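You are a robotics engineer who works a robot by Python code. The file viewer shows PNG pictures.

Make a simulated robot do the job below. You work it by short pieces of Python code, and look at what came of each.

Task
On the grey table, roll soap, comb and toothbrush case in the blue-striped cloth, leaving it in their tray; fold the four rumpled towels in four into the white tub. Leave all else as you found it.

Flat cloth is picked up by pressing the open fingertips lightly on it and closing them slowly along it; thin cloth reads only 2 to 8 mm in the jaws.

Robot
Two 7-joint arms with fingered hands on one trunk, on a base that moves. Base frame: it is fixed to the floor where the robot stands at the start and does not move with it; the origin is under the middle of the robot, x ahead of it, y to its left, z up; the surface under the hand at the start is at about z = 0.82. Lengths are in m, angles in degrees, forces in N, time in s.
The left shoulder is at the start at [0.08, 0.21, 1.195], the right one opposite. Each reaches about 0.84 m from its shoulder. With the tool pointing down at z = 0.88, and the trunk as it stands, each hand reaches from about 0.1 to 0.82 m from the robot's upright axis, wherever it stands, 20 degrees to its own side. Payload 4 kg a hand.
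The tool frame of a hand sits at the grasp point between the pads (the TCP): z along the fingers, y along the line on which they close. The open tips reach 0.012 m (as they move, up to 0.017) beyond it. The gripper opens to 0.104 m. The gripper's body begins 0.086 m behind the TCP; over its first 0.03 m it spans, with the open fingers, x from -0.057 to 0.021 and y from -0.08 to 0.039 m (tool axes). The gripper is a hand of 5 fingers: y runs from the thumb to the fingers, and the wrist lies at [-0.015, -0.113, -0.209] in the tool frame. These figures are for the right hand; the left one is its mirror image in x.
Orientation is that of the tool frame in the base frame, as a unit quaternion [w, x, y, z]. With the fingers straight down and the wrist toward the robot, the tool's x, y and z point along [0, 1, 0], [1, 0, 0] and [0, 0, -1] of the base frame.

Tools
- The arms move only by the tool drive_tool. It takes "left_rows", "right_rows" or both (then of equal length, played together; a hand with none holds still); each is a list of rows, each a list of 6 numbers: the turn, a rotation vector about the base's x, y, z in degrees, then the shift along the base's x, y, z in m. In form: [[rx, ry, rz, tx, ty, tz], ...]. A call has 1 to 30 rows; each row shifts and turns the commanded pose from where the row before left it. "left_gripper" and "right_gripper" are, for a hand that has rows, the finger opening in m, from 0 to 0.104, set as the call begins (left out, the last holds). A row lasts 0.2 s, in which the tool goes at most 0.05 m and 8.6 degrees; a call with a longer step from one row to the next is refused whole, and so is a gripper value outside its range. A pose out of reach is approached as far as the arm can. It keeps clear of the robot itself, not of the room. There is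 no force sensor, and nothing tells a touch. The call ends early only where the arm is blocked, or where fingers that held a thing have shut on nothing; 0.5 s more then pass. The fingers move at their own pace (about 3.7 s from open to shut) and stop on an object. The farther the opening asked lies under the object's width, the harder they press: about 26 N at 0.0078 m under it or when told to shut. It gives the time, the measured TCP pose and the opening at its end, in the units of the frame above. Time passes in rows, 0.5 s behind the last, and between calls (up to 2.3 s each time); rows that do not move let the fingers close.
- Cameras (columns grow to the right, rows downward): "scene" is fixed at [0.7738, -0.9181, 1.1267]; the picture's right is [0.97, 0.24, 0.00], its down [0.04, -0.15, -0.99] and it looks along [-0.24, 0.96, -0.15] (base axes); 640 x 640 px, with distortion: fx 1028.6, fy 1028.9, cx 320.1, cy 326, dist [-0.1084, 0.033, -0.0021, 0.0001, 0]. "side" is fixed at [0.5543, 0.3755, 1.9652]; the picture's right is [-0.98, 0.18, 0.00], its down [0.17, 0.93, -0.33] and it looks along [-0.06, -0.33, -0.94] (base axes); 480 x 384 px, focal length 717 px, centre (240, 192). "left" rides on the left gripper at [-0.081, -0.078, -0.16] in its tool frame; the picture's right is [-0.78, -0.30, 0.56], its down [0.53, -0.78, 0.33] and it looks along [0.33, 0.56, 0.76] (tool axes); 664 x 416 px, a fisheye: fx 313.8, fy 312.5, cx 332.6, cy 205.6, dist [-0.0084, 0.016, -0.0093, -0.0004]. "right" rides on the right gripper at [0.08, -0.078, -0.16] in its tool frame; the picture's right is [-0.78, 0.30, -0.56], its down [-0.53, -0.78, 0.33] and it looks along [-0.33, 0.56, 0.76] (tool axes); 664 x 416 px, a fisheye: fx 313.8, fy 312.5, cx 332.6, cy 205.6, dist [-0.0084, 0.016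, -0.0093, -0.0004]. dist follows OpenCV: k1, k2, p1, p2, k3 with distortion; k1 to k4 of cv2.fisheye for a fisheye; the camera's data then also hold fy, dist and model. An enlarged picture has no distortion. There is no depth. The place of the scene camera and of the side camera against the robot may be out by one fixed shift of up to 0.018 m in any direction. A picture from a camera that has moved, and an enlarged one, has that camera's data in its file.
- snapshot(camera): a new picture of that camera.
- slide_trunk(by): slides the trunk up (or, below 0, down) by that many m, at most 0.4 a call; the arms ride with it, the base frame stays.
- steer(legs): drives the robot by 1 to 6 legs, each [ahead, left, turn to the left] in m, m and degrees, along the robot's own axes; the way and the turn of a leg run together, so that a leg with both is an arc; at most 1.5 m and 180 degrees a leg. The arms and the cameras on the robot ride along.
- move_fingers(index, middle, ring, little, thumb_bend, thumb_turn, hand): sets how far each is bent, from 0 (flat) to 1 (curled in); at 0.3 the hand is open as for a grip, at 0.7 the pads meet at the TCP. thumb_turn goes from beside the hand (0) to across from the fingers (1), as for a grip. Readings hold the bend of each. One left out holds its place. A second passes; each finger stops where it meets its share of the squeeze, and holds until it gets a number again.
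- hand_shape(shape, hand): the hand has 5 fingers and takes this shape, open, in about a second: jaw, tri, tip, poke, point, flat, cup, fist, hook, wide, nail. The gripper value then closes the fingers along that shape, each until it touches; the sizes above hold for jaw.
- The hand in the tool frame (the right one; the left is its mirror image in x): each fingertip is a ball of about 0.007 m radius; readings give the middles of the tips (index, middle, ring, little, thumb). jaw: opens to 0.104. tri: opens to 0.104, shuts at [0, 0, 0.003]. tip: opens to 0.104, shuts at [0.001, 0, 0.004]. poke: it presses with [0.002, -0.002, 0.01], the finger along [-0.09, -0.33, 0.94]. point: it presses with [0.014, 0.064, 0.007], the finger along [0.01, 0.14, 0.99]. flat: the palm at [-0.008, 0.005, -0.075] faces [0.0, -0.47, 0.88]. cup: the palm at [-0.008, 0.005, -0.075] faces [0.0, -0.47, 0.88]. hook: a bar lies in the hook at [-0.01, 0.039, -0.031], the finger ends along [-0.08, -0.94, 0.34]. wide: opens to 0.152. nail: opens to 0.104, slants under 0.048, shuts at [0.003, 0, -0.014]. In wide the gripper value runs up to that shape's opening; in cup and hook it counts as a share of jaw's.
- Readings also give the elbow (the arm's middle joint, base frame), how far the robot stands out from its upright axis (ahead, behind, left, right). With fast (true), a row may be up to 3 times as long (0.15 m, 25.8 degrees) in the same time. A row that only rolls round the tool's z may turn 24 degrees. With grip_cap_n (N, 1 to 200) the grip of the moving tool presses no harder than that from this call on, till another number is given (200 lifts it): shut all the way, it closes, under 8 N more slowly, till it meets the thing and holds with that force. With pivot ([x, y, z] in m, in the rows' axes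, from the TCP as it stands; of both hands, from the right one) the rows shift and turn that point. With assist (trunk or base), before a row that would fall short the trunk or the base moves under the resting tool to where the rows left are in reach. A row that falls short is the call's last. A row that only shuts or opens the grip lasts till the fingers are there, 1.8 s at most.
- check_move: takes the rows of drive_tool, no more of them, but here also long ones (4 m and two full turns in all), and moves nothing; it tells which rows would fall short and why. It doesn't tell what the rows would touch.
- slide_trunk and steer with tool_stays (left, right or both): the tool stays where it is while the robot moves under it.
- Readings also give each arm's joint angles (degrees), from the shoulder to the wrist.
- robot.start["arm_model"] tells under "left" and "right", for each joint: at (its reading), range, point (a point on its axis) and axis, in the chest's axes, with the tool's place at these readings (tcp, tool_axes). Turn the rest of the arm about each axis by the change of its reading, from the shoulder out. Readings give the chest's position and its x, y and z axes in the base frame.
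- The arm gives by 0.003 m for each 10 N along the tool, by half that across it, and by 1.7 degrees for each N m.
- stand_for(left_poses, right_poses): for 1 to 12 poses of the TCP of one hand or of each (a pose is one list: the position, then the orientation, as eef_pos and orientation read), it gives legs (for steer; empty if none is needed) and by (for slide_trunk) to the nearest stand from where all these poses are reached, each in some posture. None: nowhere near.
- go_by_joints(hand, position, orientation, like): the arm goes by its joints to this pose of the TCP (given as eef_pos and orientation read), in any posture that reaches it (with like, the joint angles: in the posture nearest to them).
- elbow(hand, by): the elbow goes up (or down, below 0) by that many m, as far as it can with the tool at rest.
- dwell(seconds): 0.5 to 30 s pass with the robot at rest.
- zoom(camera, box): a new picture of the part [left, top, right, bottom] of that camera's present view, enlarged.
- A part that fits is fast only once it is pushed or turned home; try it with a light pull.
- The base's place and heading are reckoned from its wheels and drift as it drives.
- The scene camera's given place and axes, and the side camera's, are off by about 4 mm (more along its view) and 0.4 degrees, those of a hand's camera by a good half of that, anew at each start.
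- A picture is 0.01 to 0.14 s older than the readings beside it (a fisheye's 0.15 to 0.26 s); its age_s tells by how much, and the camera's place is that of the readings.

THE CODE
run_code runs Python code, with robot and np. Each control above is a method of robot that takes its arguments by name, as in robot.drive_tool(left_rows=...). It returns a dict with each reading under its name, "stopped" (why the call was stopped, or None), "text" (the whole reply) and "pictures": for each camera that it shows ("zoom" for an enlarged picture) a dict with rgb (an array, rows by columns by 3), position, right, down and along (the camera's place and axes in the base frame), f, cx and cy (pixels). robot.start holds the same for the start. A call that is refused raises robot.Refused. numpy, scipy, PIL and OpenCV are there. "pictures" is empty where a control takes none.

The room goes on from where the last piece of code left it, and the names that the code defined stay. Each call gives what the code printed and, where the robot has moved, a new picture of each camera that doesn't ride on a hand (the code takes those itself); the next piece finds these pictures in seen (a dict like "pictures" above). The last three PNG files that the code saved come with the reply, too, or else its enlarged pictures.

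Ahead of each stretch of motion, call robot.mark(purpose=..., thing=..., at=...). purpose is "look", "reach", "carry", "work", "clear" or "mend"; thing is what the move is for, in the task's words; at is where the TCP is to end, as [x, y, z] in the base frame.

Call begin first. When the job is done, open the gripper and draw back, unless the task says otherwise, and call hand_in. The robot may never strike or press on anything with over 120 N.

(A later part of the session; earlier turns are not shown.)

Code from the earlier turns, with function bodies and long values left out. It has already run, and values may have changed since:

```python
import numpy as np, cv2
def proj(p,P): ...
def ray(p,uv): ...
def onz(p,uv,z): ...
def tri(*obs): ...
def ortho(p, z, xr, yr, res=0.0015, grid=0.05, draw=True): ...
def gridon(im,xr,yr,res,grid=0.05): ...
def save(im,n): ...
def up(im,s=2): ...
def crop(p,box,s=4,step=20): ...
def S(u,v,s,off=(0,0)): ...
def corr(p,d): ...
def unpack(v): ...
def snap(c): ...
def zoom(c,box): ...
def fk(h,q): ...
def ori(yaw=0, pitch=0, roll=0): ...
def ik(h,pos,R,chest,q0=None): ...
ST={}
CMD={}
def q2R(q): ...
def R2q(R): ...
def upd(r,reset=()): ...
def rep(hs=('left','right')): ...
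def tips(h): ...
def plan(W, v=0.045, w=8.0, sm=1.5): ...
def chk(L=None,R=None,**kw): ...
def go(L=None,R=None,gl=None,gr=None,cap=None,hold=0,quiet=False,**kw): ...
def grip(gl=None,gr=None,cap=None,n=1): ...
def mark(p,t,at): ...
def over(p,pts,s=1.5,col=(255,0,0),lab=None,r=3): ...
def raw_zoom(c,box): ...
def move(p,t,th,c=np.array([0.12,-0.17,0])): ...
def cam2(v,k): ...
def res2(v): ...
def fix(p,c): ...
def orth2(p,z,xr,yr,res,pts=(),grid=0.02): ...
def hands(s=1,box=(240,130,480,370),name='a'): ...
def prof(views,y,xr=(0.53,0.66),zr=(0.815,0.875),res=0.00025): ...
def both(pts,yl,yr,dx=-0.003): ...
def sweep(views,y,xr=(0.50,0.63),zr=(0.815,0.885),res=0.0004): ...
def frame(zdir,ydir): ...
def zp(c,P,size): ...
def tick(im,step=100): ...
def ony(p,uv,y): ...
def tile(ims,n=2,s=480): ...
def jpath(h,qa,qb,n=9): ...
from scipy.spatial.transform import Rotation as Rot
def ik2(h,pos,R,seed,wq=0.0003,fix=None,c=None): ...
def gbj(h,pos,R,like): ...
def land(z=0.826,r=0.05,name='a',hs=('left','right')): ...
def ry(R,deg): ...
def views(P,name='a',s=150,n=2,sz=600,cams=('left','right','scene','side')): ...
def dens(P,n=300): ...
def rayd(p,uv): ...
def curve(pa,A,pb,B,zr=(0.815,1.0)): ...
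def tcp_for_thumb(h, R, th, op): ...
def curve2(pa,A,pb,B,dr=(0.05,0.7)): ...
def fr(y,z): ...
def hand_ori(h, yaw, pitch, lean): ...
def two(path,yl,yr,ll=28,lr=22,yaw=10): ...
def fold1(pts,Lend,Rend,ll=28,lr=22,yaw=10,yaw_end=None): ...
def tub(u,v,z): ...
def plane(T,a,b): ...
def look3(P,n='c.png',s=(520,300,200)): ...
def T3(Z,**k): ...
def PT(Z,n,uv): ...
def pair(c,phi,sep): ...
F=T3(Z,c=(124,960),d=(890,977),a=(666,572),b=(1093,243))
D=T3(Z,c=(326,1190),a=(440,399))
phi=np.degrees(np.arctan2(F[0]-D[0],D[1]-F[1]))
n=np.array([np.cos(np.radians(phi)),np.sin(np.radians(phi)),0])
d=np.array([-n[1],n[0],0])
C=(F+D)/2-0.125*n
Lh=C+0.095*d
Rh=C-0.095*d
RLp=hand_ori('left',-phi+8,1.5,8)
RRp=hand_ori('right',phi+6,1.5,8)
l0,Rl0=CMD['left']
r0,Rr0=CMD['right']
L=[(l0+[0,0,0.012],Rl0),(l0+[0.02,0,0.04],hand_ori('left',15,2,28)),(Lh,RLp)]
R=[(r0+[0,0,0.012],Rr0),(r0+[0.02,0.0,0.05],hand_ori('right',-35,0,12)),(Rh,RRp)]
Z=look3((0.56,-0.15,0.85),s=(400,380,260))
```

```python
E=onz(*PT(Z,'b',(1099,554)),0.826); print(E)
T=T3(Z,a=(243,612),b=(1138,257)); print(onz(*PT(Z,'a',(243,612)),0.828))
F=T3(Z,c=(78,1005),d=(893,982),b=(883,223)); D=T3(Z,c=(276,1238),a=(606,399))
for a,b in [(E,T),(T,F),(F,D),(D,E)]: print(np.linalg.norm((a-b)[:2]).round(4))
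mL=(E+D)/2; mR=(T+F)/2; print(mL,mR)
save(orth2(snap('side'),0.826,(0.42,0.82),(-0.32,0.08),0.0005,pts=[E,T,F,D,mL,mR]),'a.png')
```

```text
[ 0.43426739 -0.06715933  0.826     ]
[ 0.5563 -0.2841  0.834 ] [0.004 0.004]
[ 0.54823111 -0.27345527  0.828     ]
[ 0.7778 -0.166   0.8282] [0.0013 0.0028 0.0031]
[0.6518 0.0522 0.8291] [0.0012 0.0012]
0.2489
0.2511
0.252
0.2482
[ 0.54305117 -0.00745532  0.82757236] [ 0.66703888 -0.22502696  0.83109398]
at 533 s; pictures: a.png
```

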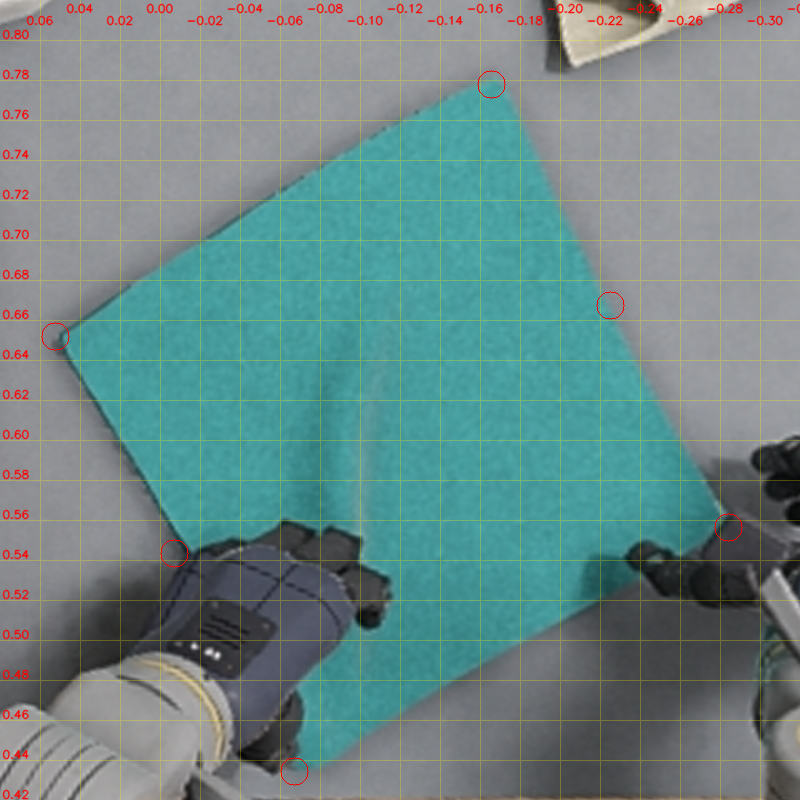

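```python
mL=np.array([0.543,-0.009,0]); mR=np.array([0.667,-0.226,0]); d=(mL-mR)/np.linalg.norm(mL-mR); phi=np.degrees(np.arctan2(-d[0],d[1])); print(phi)
Lh=mL-0.035*d; Rh=mR+0.035*d
RLp=hand_ori('left',-phi+5,1.5,7); RRp=hand_ori('right',phi+5,1.5,7)
for h,Rr in (('left',RLp),('right',RRp)): print(Rr.apply(np.array(ST[h+'_fingertips'])).round(4))
l0,Rl0=CMD['left']; r0,Rr0=CMD['right']
L=[(l0+[0.02,0,0.02],hand_ori('left',12,2,26)),(Lh+[0,0,0.875],RLp),(Lh+[0,0,0.85],RLp)]
R=[(r0+[0.02,0.0,0.025],hand_ori('right',-28,0,12)),(Rh+[0,0,0.875],RRp),(Rh+[0,0,0.85],RRp)]
mark('reach','teal towel',Lh+[0,0,0.834])
go(L=L,R=R,v=[0.03,0.03,0.015],w=7.5)
land(0.825,0.06)
print(tips('left').round(4),tips('right').round(4))
```

```text
29.74488129694222
[[ 0.0364  0.0091 -0.0024]
 [ 0.0295  0.0251 -0.0047]
 [ 0.0226  0.0393 -0.0023]
 [ 0.0186  0.0562  0.0072]
 [-0.0342 -0.0158 -0.0042]]
[[ 0.0271  0.0267 -0.0027]
 [ 0.0362  0.0129 -0.0052]
 [ 0.0479  0.0004 -0.0017]
 [ 0.0563 -0.0139  0.0073]
 [-0.0315 -0.0212 -0.0037]]
left [ 0.5597 -0.0407  0.8505] err mm [-0.7 -1.3  0.5] deg [-0.4  0.2 -0.2] open 0.0594 q [52, 33, -94, 115, -2, -93, 75] elb [0.284, 0.183, 0.941]
right [ 0.6499 -0.1948  0.8494] err mm [ 0.3  0.8 -0.6] deg [ 0. -0.  0.] open 0.0602 q [22, 98, -130, 87, 66, -15, 58] elb [0.467, -0.501, 1.247]
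[[ 0.5961 -0.0317  0.8479]
 [ 0.5893 -0.0157  0.8455]
 [ 0.5824 -0.0015  0.8479]
 [ 0.5785  0.0155  0.8573]
 [ 0.5254 -0.0564  0.8465]] [[ 0.677  -0.1681  0.8468]
 [ 0.686  -0.1819  0.8442]
 [ 0.6978 -0.1944  0.8477]
 [ 0.7062 -0.2087  0.8567]
 [ 0.6184 -0.216   0.8456]]
at 538 s; pictures: scene, side, a.png
```

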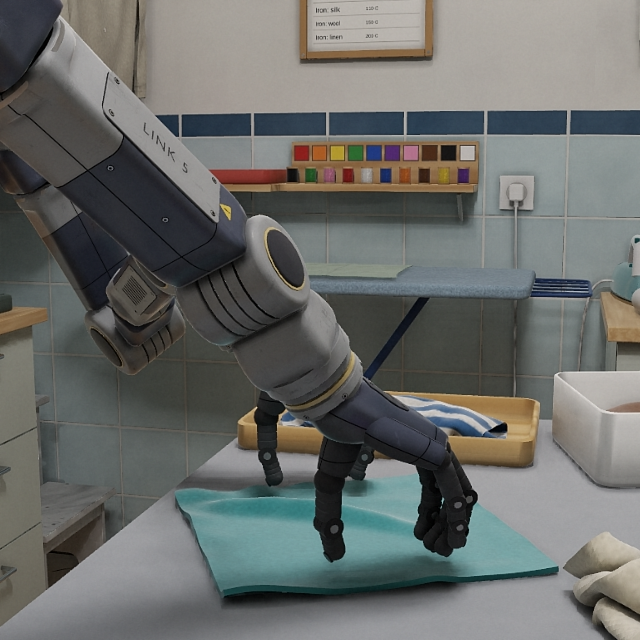

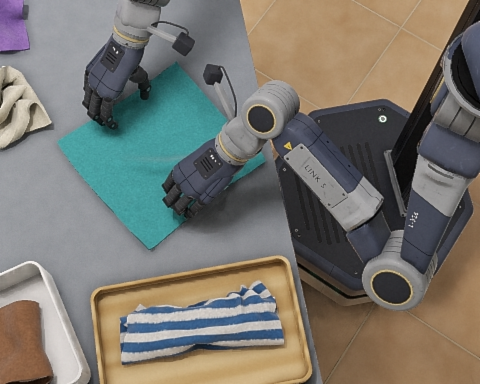

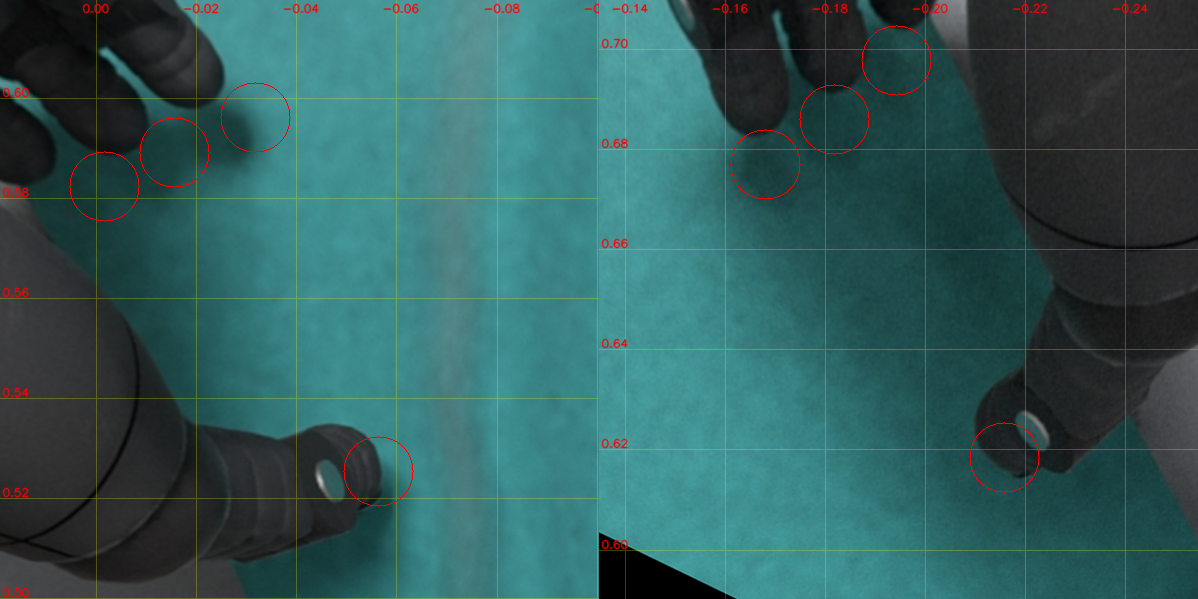

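```python
go(L=[(Lh+[0,0,0.8325],RLp)],R=[(Rh+[0,0,0.833],RRp)],v=0.008,hold=1)
mark('work','teal towel',Lh+[0,0,0.8325])
grip(gl=0.03,gr=0.03,cap=22)
hands()
```

```text
left [ 0.56   -0.041   0.8355] err mm [-0.4 -1.6  3. ] deg [-0.5  0.1 -0.2] open 0.0602 q [54, 31, -97, 113, -3, -90, 76] elb [0.274, 0.183, 0.94]
right [ 0.6494 -0.1943  0.8351] err mm [-0.2  1.3  2.1] deg [ 0. -0.  0.] open 0.0602 q [23, 93, -128, 85, 64, -18, 55] elb [0.467, -0.509, 1.222]
left [ 0.561  -0.0396  0.8345] err mm [ 0.6 -0.2  2. ] deg [-0.3 -0.  -0. ] open 0.0221 q [55, 31, -97, 113, -4, -90, 76] elb [0.274, 0.184, 0.94]
right [ 0.6502 -0.1942  0.8342] err mm [0.6 1.4 1.2] deg [-0.  -0.1  0. ] open 0.0218 q [23, 92, -128, 85, 63, -18, 56] elb [0.467, -0.51, 1.22]
at 541 s; pictures: scene, side, a.png
```

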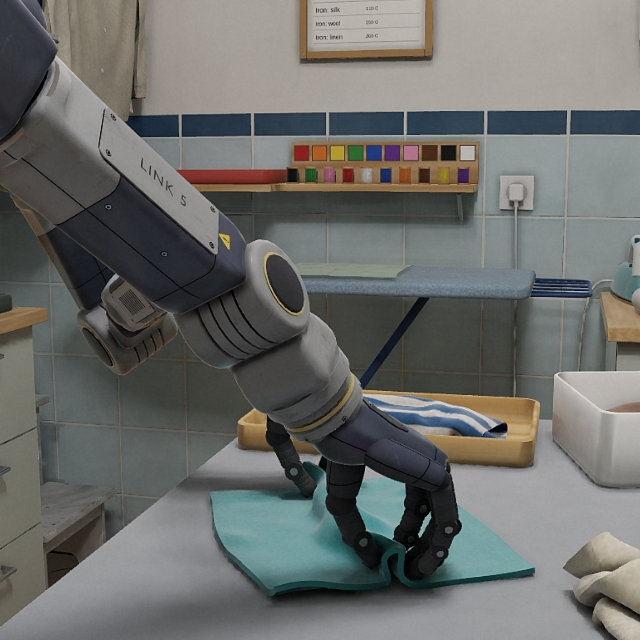

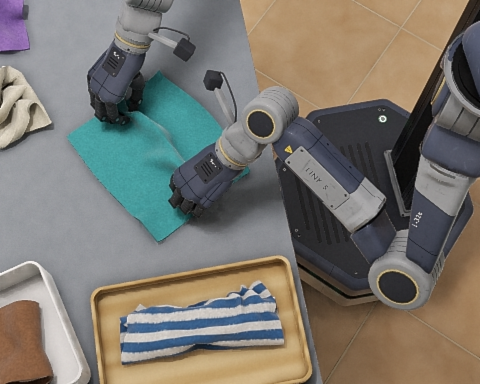

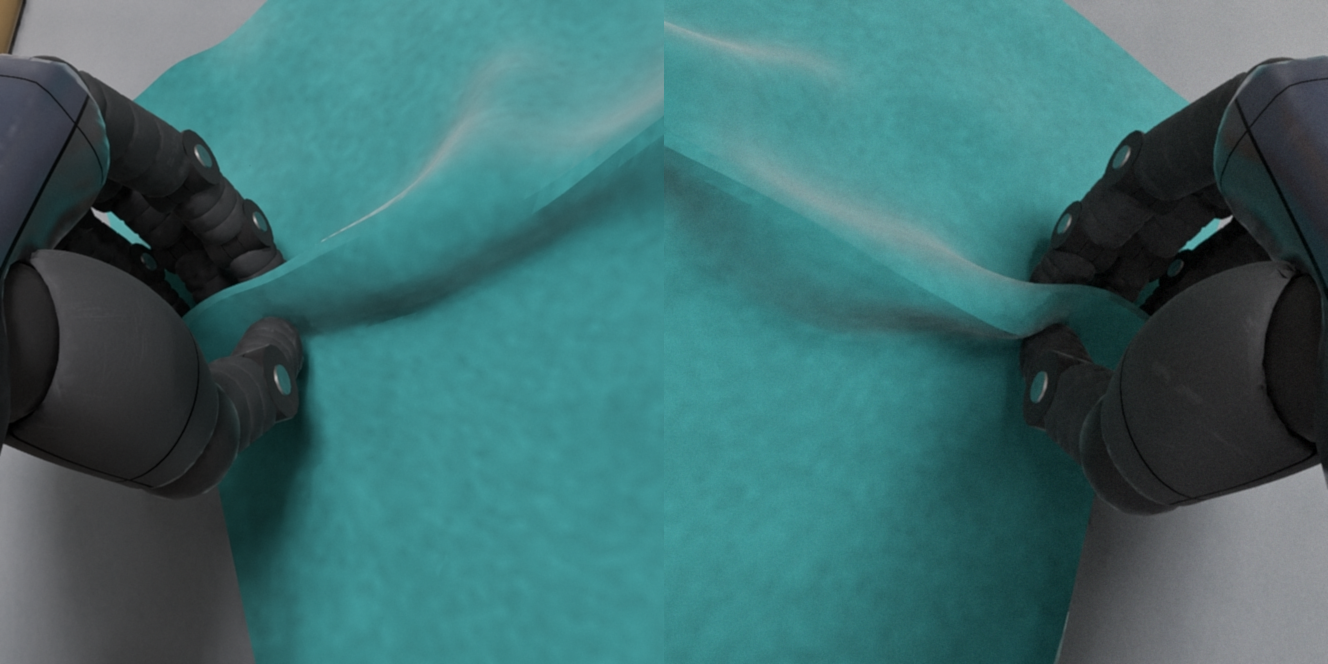

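```python
grip(gl=0.0,gr=0.0,cap=22)
sep=np.linalg.norm(Lh-Rh); c0=(Lh+Rh)/2; print(sep,c0)
def both(path,sep,yo=5,lean=7):
    L=[];R=[]
    for c,ph,p in path:
        l,r=pair(c,ph,sep); Z_=Rot.from_euler('z',ph,degrees=True)
        L.append((l,Z_*hand_ori('left',yo,p,lean))); R.append((r,Z_*hand_ori('right',yo,p,lean)))
    return L,R
L,R=both([((c0[0],c0[1],0.88),phi,1.5),((0.625,-0.12,0.94),22,3),((0.69,-0.125,0.965),6,5)],sep+0.003)
chk(L=L,R=R,v=0.02,w=5)
mark('work','teal towel',L[-1][0])
go(L=L,R=R,v=0.018,w=4,hold=2)
Z=look3((0.69,-0.12,0.9),s=(400,380,260))
```

```text
left [ 0.5617 -0.0402  0.8352] err mm [ 1.3 -0.8  2.7] deg [-0.3 -0.3  0.1] open 0.0109 q [54, 31, -97, 113, -4, -90, 76] elb [0.274, 0.183, 0.9401]
right [ 0.6496 -0.1943  0.8342] err mm [-0.   1.3  1.2] deg [ 0.1 -0.2  0. ] open 0.0101 q [23, 92, -127, 85, 62, -18, 56] elb [0.467, -0.51, 1.22]
0.17992999019725506 [ 0.605  -0.1175  0.    ]
12 rows: every row is in reach
left fingertips at the last pose, as now bent (base frame): [[0.691, -0.04, 0.964], [0.692, -0.025, 0.962], [0.688, -0.008, 0.962], [0.688, 0.008, 0.972], [0.674, -0.036, 0.965]]
right fingertips at the last pose, as now bent (base frame): [[0.707, -0.206, 0.963], [0.712, -0.223, 0.962], [0.713, -0.24, 0.962], [0.716, -0.256, 0.972], [0.693, -0.215, 0.963]]
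left [ 0.6809 -0.0354  0.9651] err mm [ 0.5 -1.4  0.1] deg [-0.2  0.  -0.2] open 0.0039 q [38, 55, -65, 101, 31, -82, 45] elb [0.377, 0.205, 1.015]
right [ 0.6988 -0.2147  0.9647] err mm [-0.8  1.3 -0.3] deg [-0.1  0.  -0.2] open 0.0 q [26, 107, -115, 92, 65, -38, 77] elb [0.446, -0.518, 1.291]
at 546 s; pictures: scene, side, c.png
```

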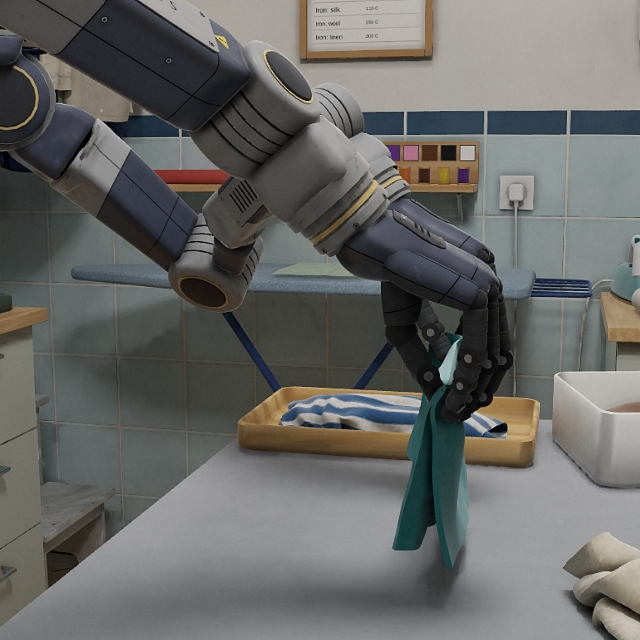

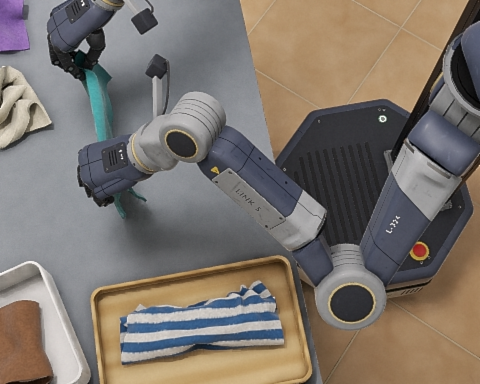

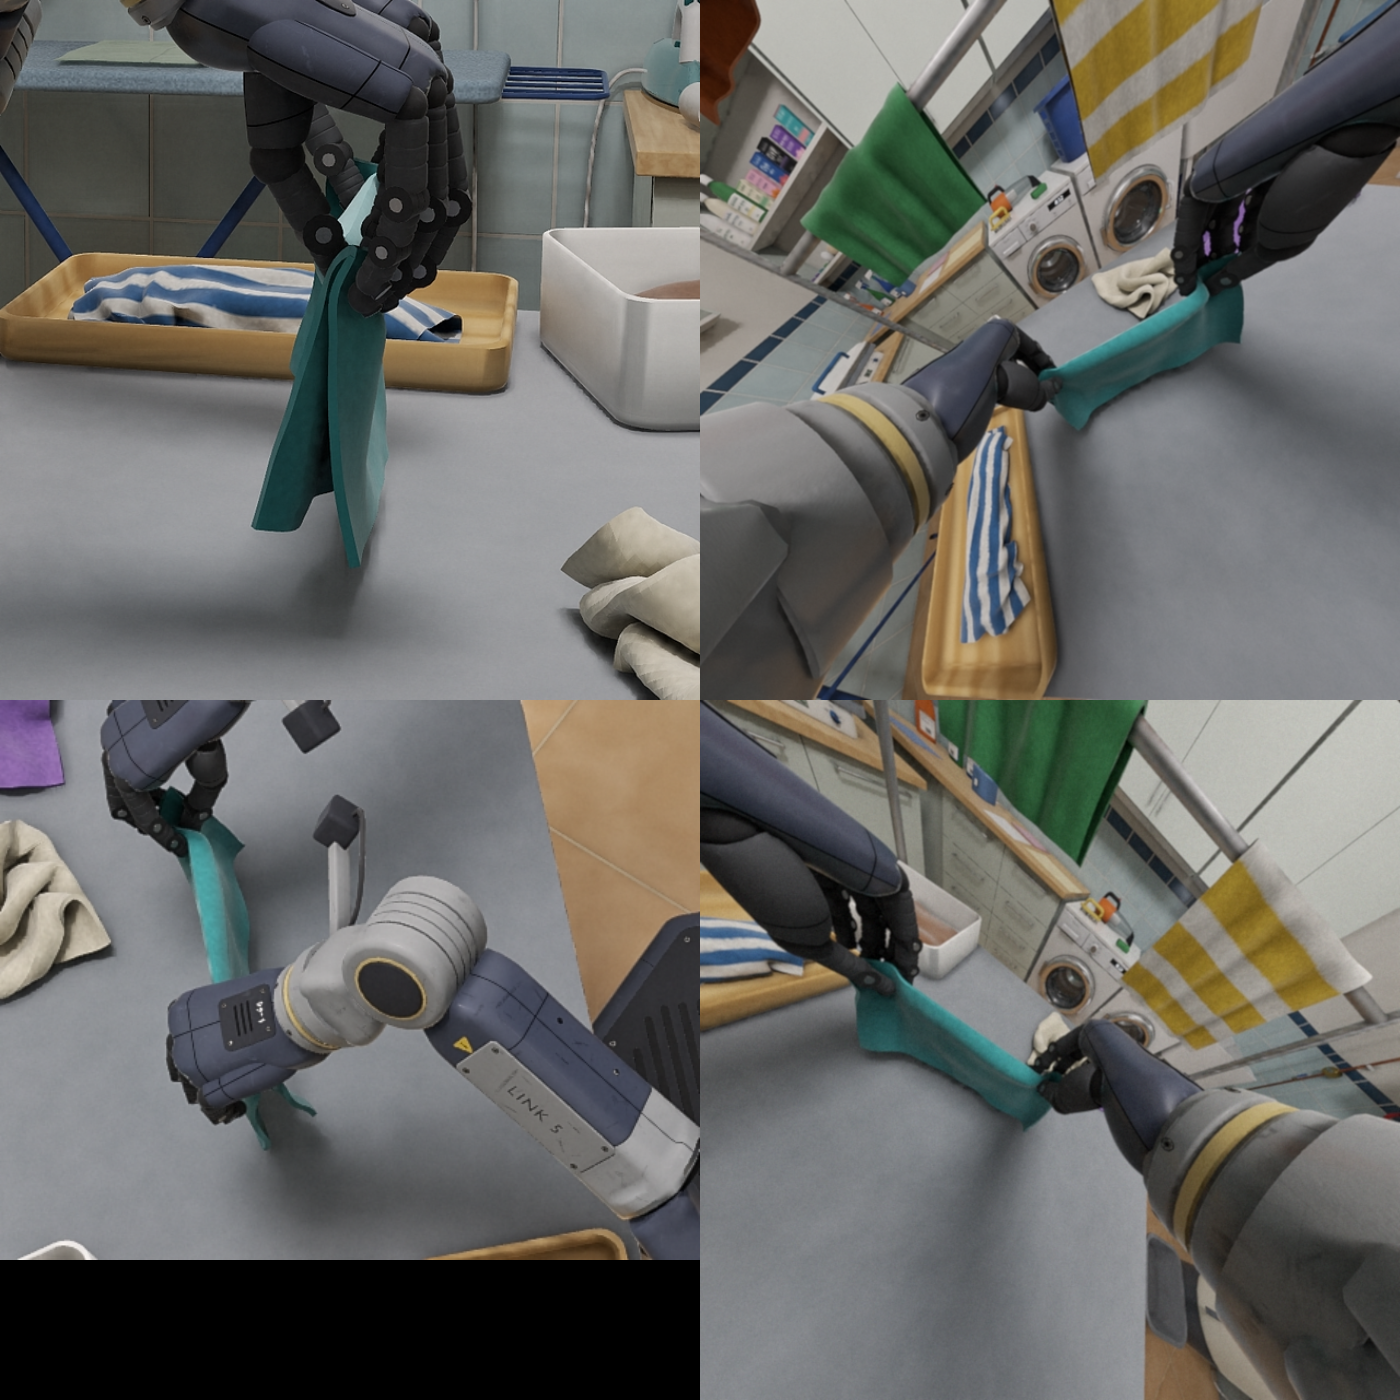

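```python
L,R=both([((0.72,-0.125,0.958),4,15),((0.718,-0.125,0.936),3,21),((0.68,-0.125,0.915),2,24),((0.64,-0.125,0.882),2,26),((0.605,-0.125,0.851),2,27)],sep+0.002,yo=7,lean=10)
chk(L=L,R=R,v=0.02,w=5)
mark('work','teal towel',L[-1][0])
go(L=L,R=R,v=[0.012,0.01,0.018,0.018,0.014],w=4,hold=1)
Z=look3((0.66,-0.12,0.85),s=(400,380,260))
```

```text
13 rows: every row is in reach
left fingertips at the last pose, as now bent (base frame): [[0.613, -0.039, 0.853], [0.61, -0.026, 0.851], [0.609, -0.009, 0.849], [0.608, 0.009, 0.857], [0.598, -0.037, 0.849]]
right fingertips at the last pose, as now bent (base frame): [[0.613, -0.204, 0.852], [0.622, -0.223, 0.849], [0.615, -0.241, 0.847], [0.615, -0.259, 0.856], [0.605, -0.219, 0.847]]
left [ 0.6021 -0.0358  0.8514] err mm [ 0.3 -1.7  0.4] deg [-0.4  0.2 -0.2] open 0.0 q [99, 28, -123, 112, -3, -35, 39] elb [0.159, 0.188, 0.934]
right [ 0.6077 -0.2145  0.8505] err mm [-0.5  1.4 -0.5] deg [ 0.   0.1 -0.2] open 0.0 q [42, 66, -125, 108, -20, -58, 111] elb [0.394, -0.576, 1.083]
at 551 s; pictures: scene, side, c.png
```

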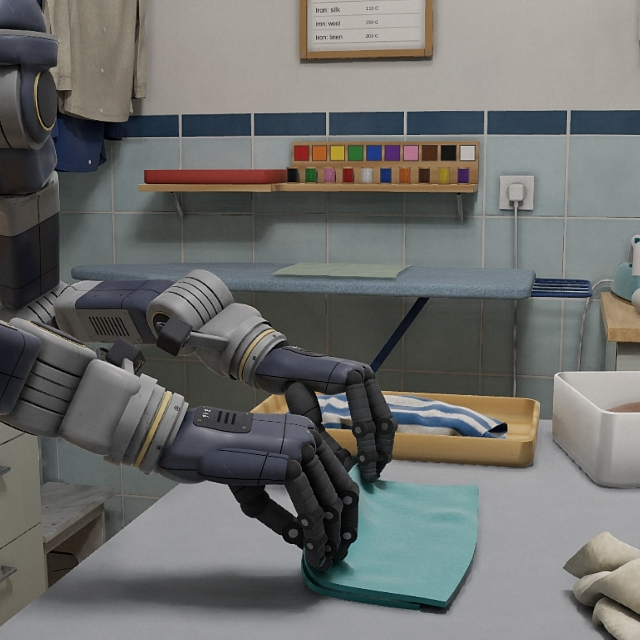

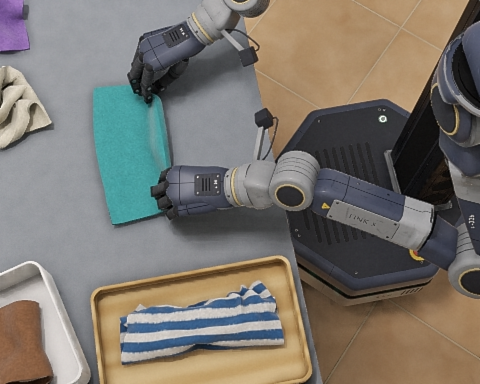

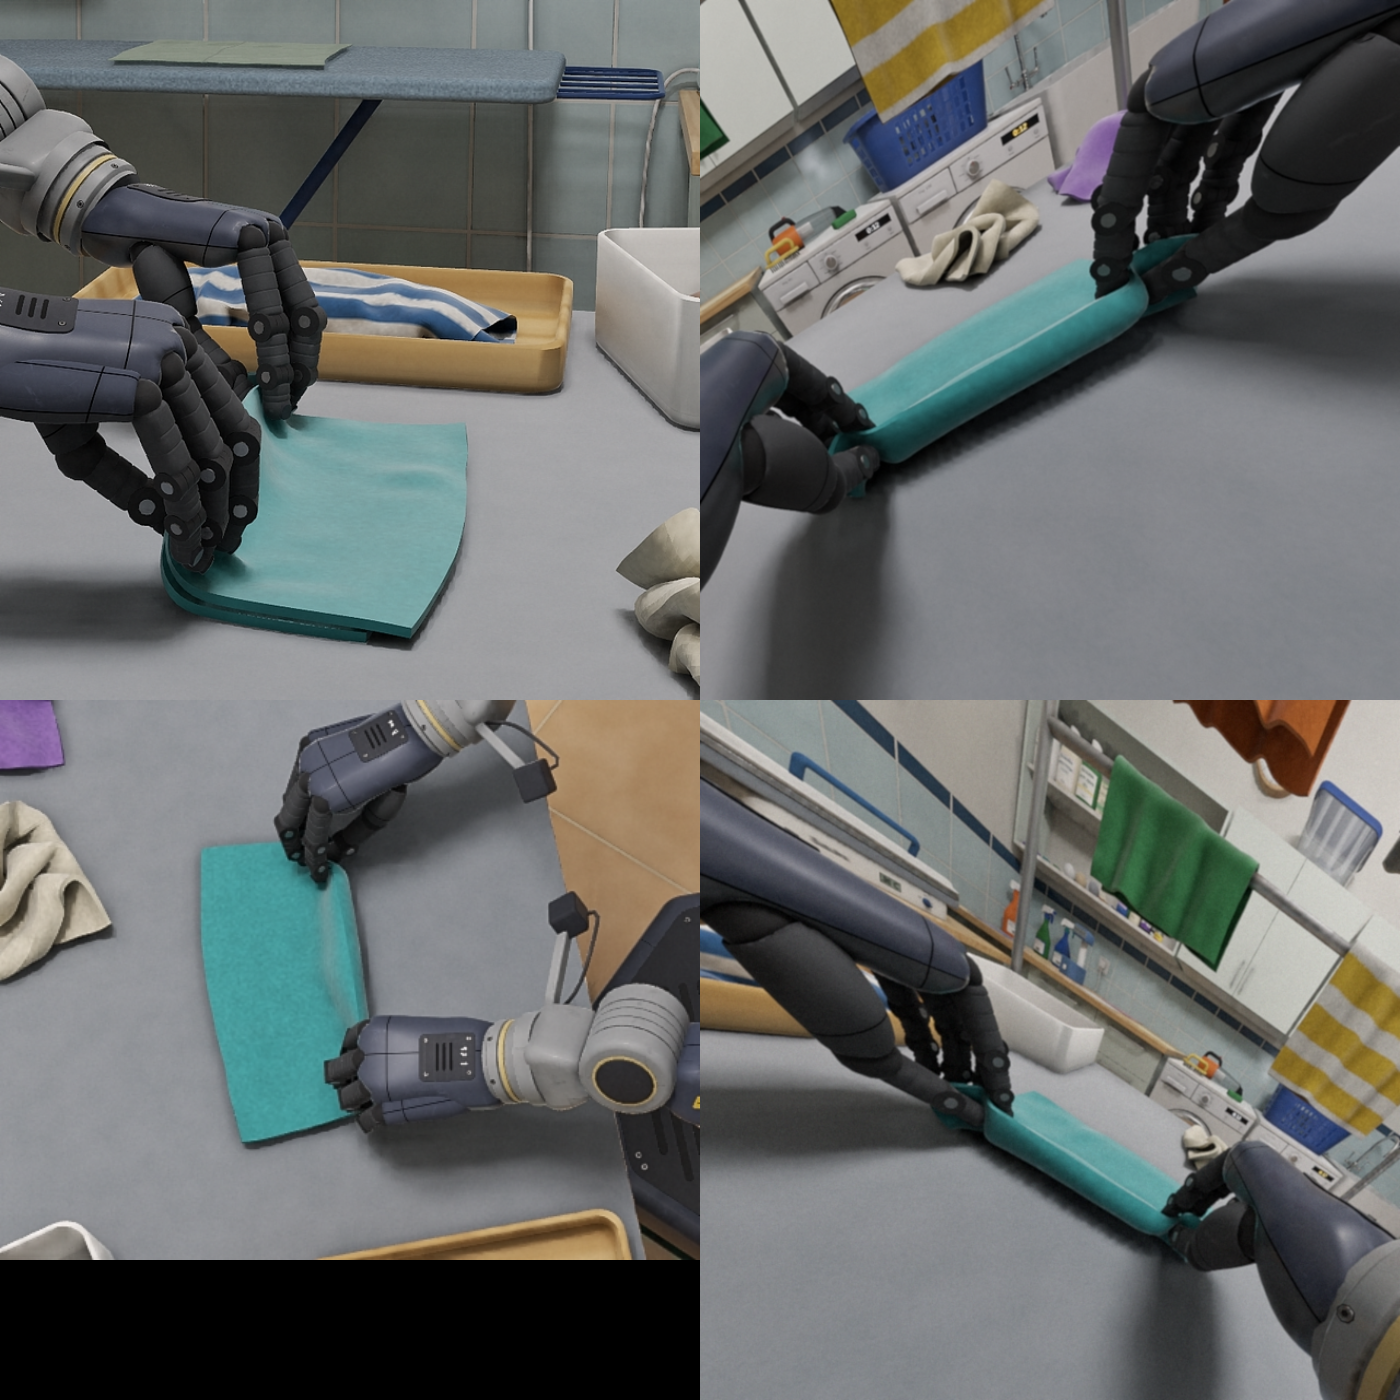

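```python
l0,Rl0=CMD['left']; r0,Rr0=CMD['right']
mark('clear','teal towel',l0+[-0.005,0,0.03])
go(L=[(l0+[-0.004,0,0.012],Rl0)],R=[(r0+[-0.004,0,0.012],Rr0)],gl=0.034,gr=0.034,v=0.004)
L=[(l0+[-0.006,0,0.05],Rl0),((0.62,-0.05,0.925),hand_ori('left',45,12,6)),((0.645,-0.09,0.915),ori(-88,1.5))]
R=[(r0+[-0.006,0,0.05],Rr0),((0.63,-0.29,0.94),hand_ori('right',10,15,6)),((0.68,-0.37,0.96),ori(15,8))]
chk(L=L,R=R,v=0.03,w=7)
Z=look3((0.66,-0.12,0.85),s=(400,380,260))
```

```text
left [ 0.5979 -0.0355  0.8634] err mm [ 0.1 -1.4  0.4] deg [-0.4  0.2 -0.2] open 0.0353 q [93, 33, -121, 115, -5, -37, 47] elb [0.172, 0.213, 0.948]
right [ 0.6033 -0.2153  0.8633] err mm [-0.9  0.6  0.3] deg [ 0.   0.1 -0.2] open 0.0356 q [43, 67, -124, 111, -18, -59, 110] elb [0.394, -0.58, 1.089]
15 rows: every row is in reach
left fingertips at the last pose, as now bent (base frame): [[0.64, -0.116, 0.912], [0.657, -0.115, 0.912], [0.674, -0.115, 0.916], [0.689, -0.117, 0.928], [0.644, -0.067, 0.911]]
right fingertips at the last pose, as now bent (base frame): [[0.702, -0.357, 0.96], [0.707, -0.373, 0.961], [0.711, -0.389, 0.964], [0.715, -0.404, 0.976], [0.657, -0.375, 0.954]]
at 553 s; pictures: scene, side, c.png
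```

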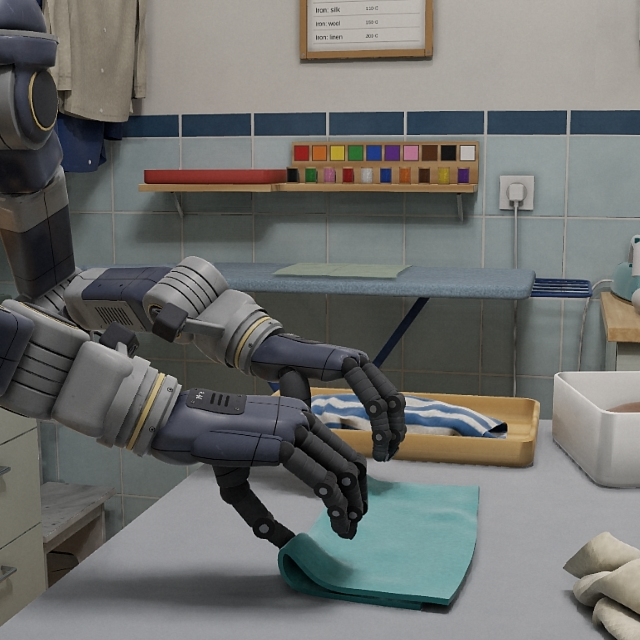

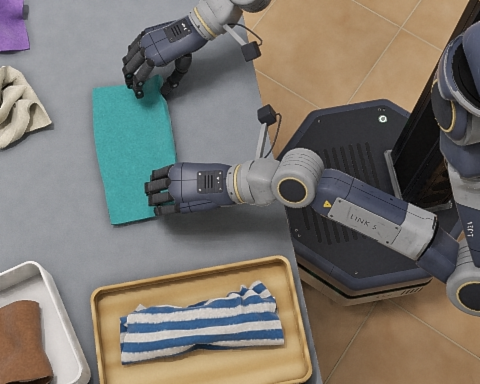

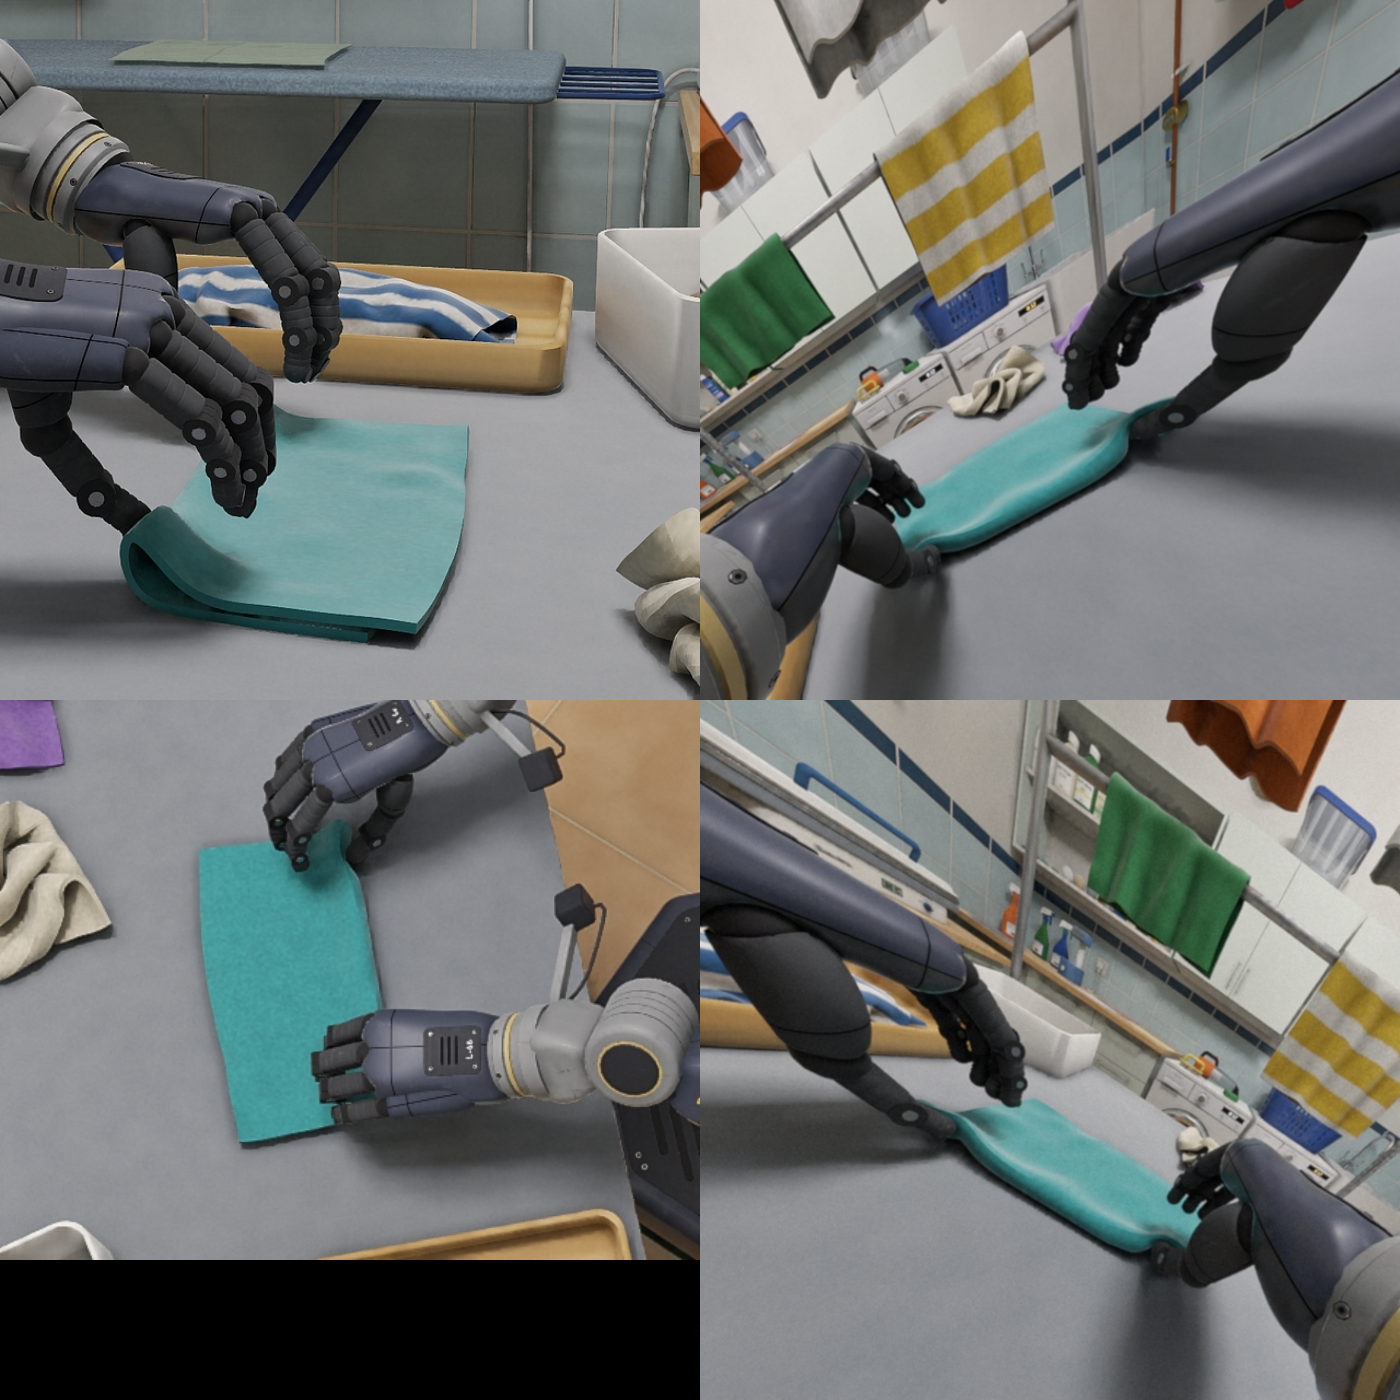

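```python
l0,Rl0=CMD['left']; r0,Rr0=CMD['right']
L=[(l0+[-0.02,0,0.003],Rl0),(l0+[-0.02,0,0.04],Rl0),((0.62,-0.05,0.925),hand_ori('left',45,12,6)),((0.645,-0.105,0.90),ori(-88,1.5))]
R=[(r0+[-0.02,0,0.003],Rr0),(r0+[-0.02,0,0.04],Rr0),((0.63,-0.29,0.94),hand_ori('right',10,15,6)),((0.68,-0.37,0.96),ori(15,8))]
mark('clear','teal towel',l0+[-0.02,0,0.04])
go(L=L[:2],R=R[:2],v=[0.012,0.025],sm=1)
mark('reach','teal towel',(0.645,-0.125,0.84))
go(L=L[2:],R=R[2:],v=0.03,w=7.5,gl=0.066)
pd=snap('side'); save(orth2(pd,0.83,(0.52,0.78),(-0.28,0.03),0.0004),'a.png')
Z=look3((0.65,-0.125,0.84),s=(400,380,260))
```

```text
left [ 0.5775 -0.0357  0.9036] err mm [-0.3 -1.6  0.6] deg [-0.4  0.2 -0.2] open 0.0353 q [89, 41, -120, 124, -5, -45, 55] elb [0.185, 0.247, 0.973]
right [ 0.584  -0.2144  0.9029] err mm [-0.2  1.5 -0.1] deg [ 0.   0.1 -0.2] open 0.0356 q [43, 71, -122, 119, -12, -64, 107] elb [0.397, -0.586, 1.108]
left [ 0.6448 -0.107   0.9006] err mm [-0.2 -2.   0.6] deg [ 0.1  0.1 -0.1] open 0.0644 q [32, 71, -82, 71, 101, -68, -56] elb [0.428, 0.21, 1.095]
right [ 0.6804 -0.3695  0.9601] err mm [0.4 0.5 0.1] deg [-0.2  0.   0.1] open 0.0356 q [56, 65, -77, 101, 48, -65, 25] elb [0.332, -0.612, 1.062]
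at 560 s; pictures: scene, side, a.png, c.png
```

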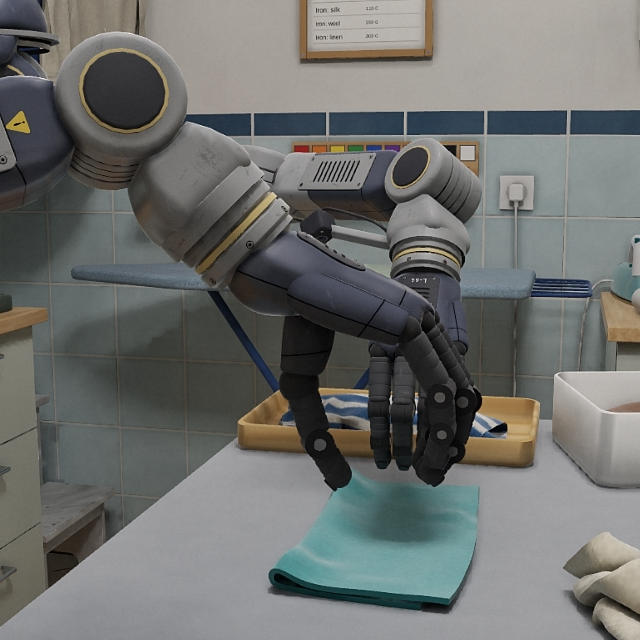

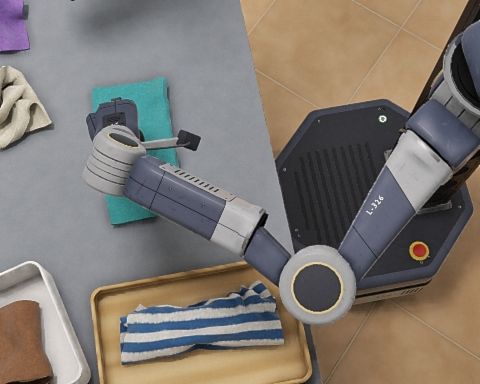

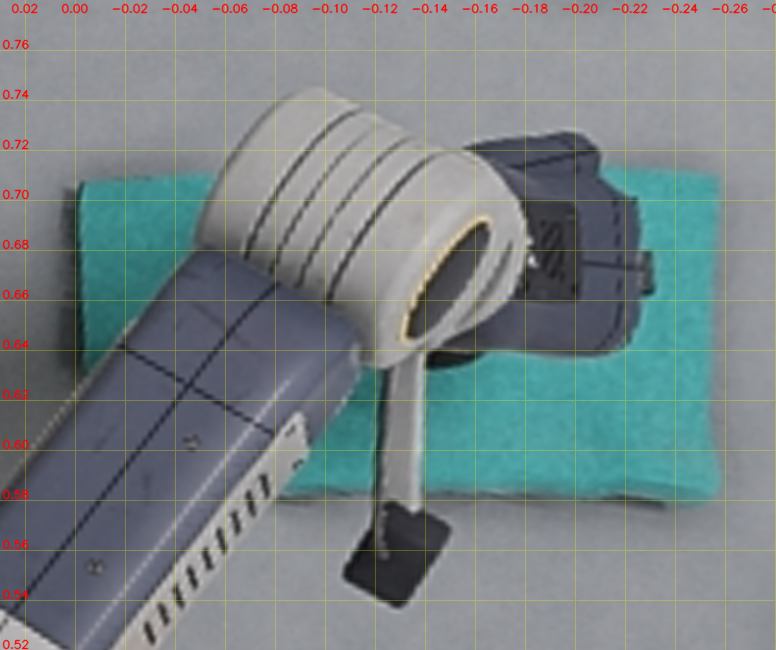

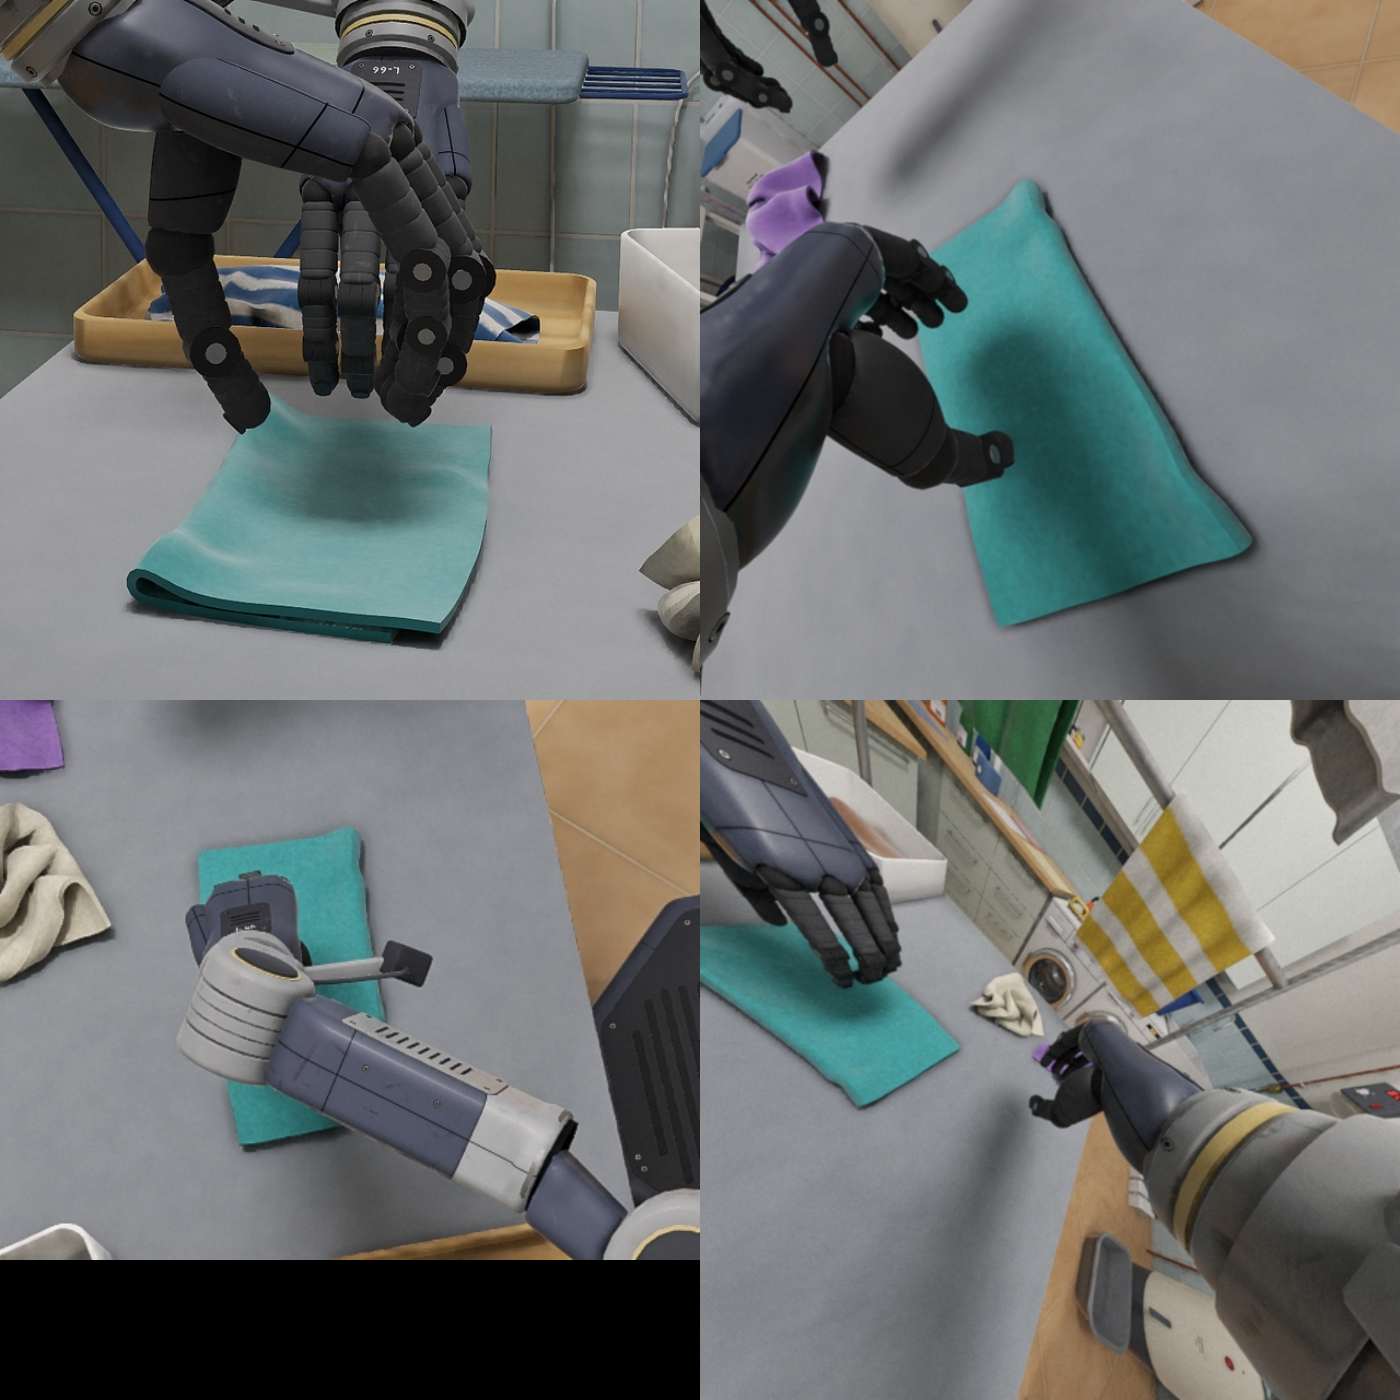

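```python
for uv in [(999,624),(1250,545),(1030,183)]: print(onz(*PT(Z,'b',uv),0.832))
R2=ori(-89.5,1.5); P2=np.array([0.638,-0.1255,0.8365])
go(L=[(P2+[0,0,0.02],R2),(P2,R2)],v=[0.02,0.008],hold=1)
mark('work','teal towel',P2)
grip(gl=0.03,cap=22)
zl=zoom('left',(200,90,520,410)); za=zp('scene',P2+[0,0,0.02],300)
save(tile([zl['rgb'],za['rgb']],2,660),'a.png')
```

```text
[ 7.07001592e-01 -4.06193930e-04  8.32000000e-01]
[ 0.57759043 -0.00539373  0.832     ]
[ 0.5816043  -0.25300078  0.832     ]
left [ 0.6376 -0.1273  0.8385] err mm [-0.4 -1.8  2. ] deg [ 0.1  0.4 -0. ] open 0.0644 q [29, 65, -85, 67, 98, -63, -61] elb [0.426, 0.191, 1.065]
left [ 0.6379 -0.1273  0.8377] err mm [-0.1 -1.8  1.2] deg [ 0.1  0.4 -0. ] open 0.0238 q [29, 65, -85, 67, 98, -63, -61] elb [0.426, 0.191, 1.065]
at 563 s; pictures: scene, side, a.png
```

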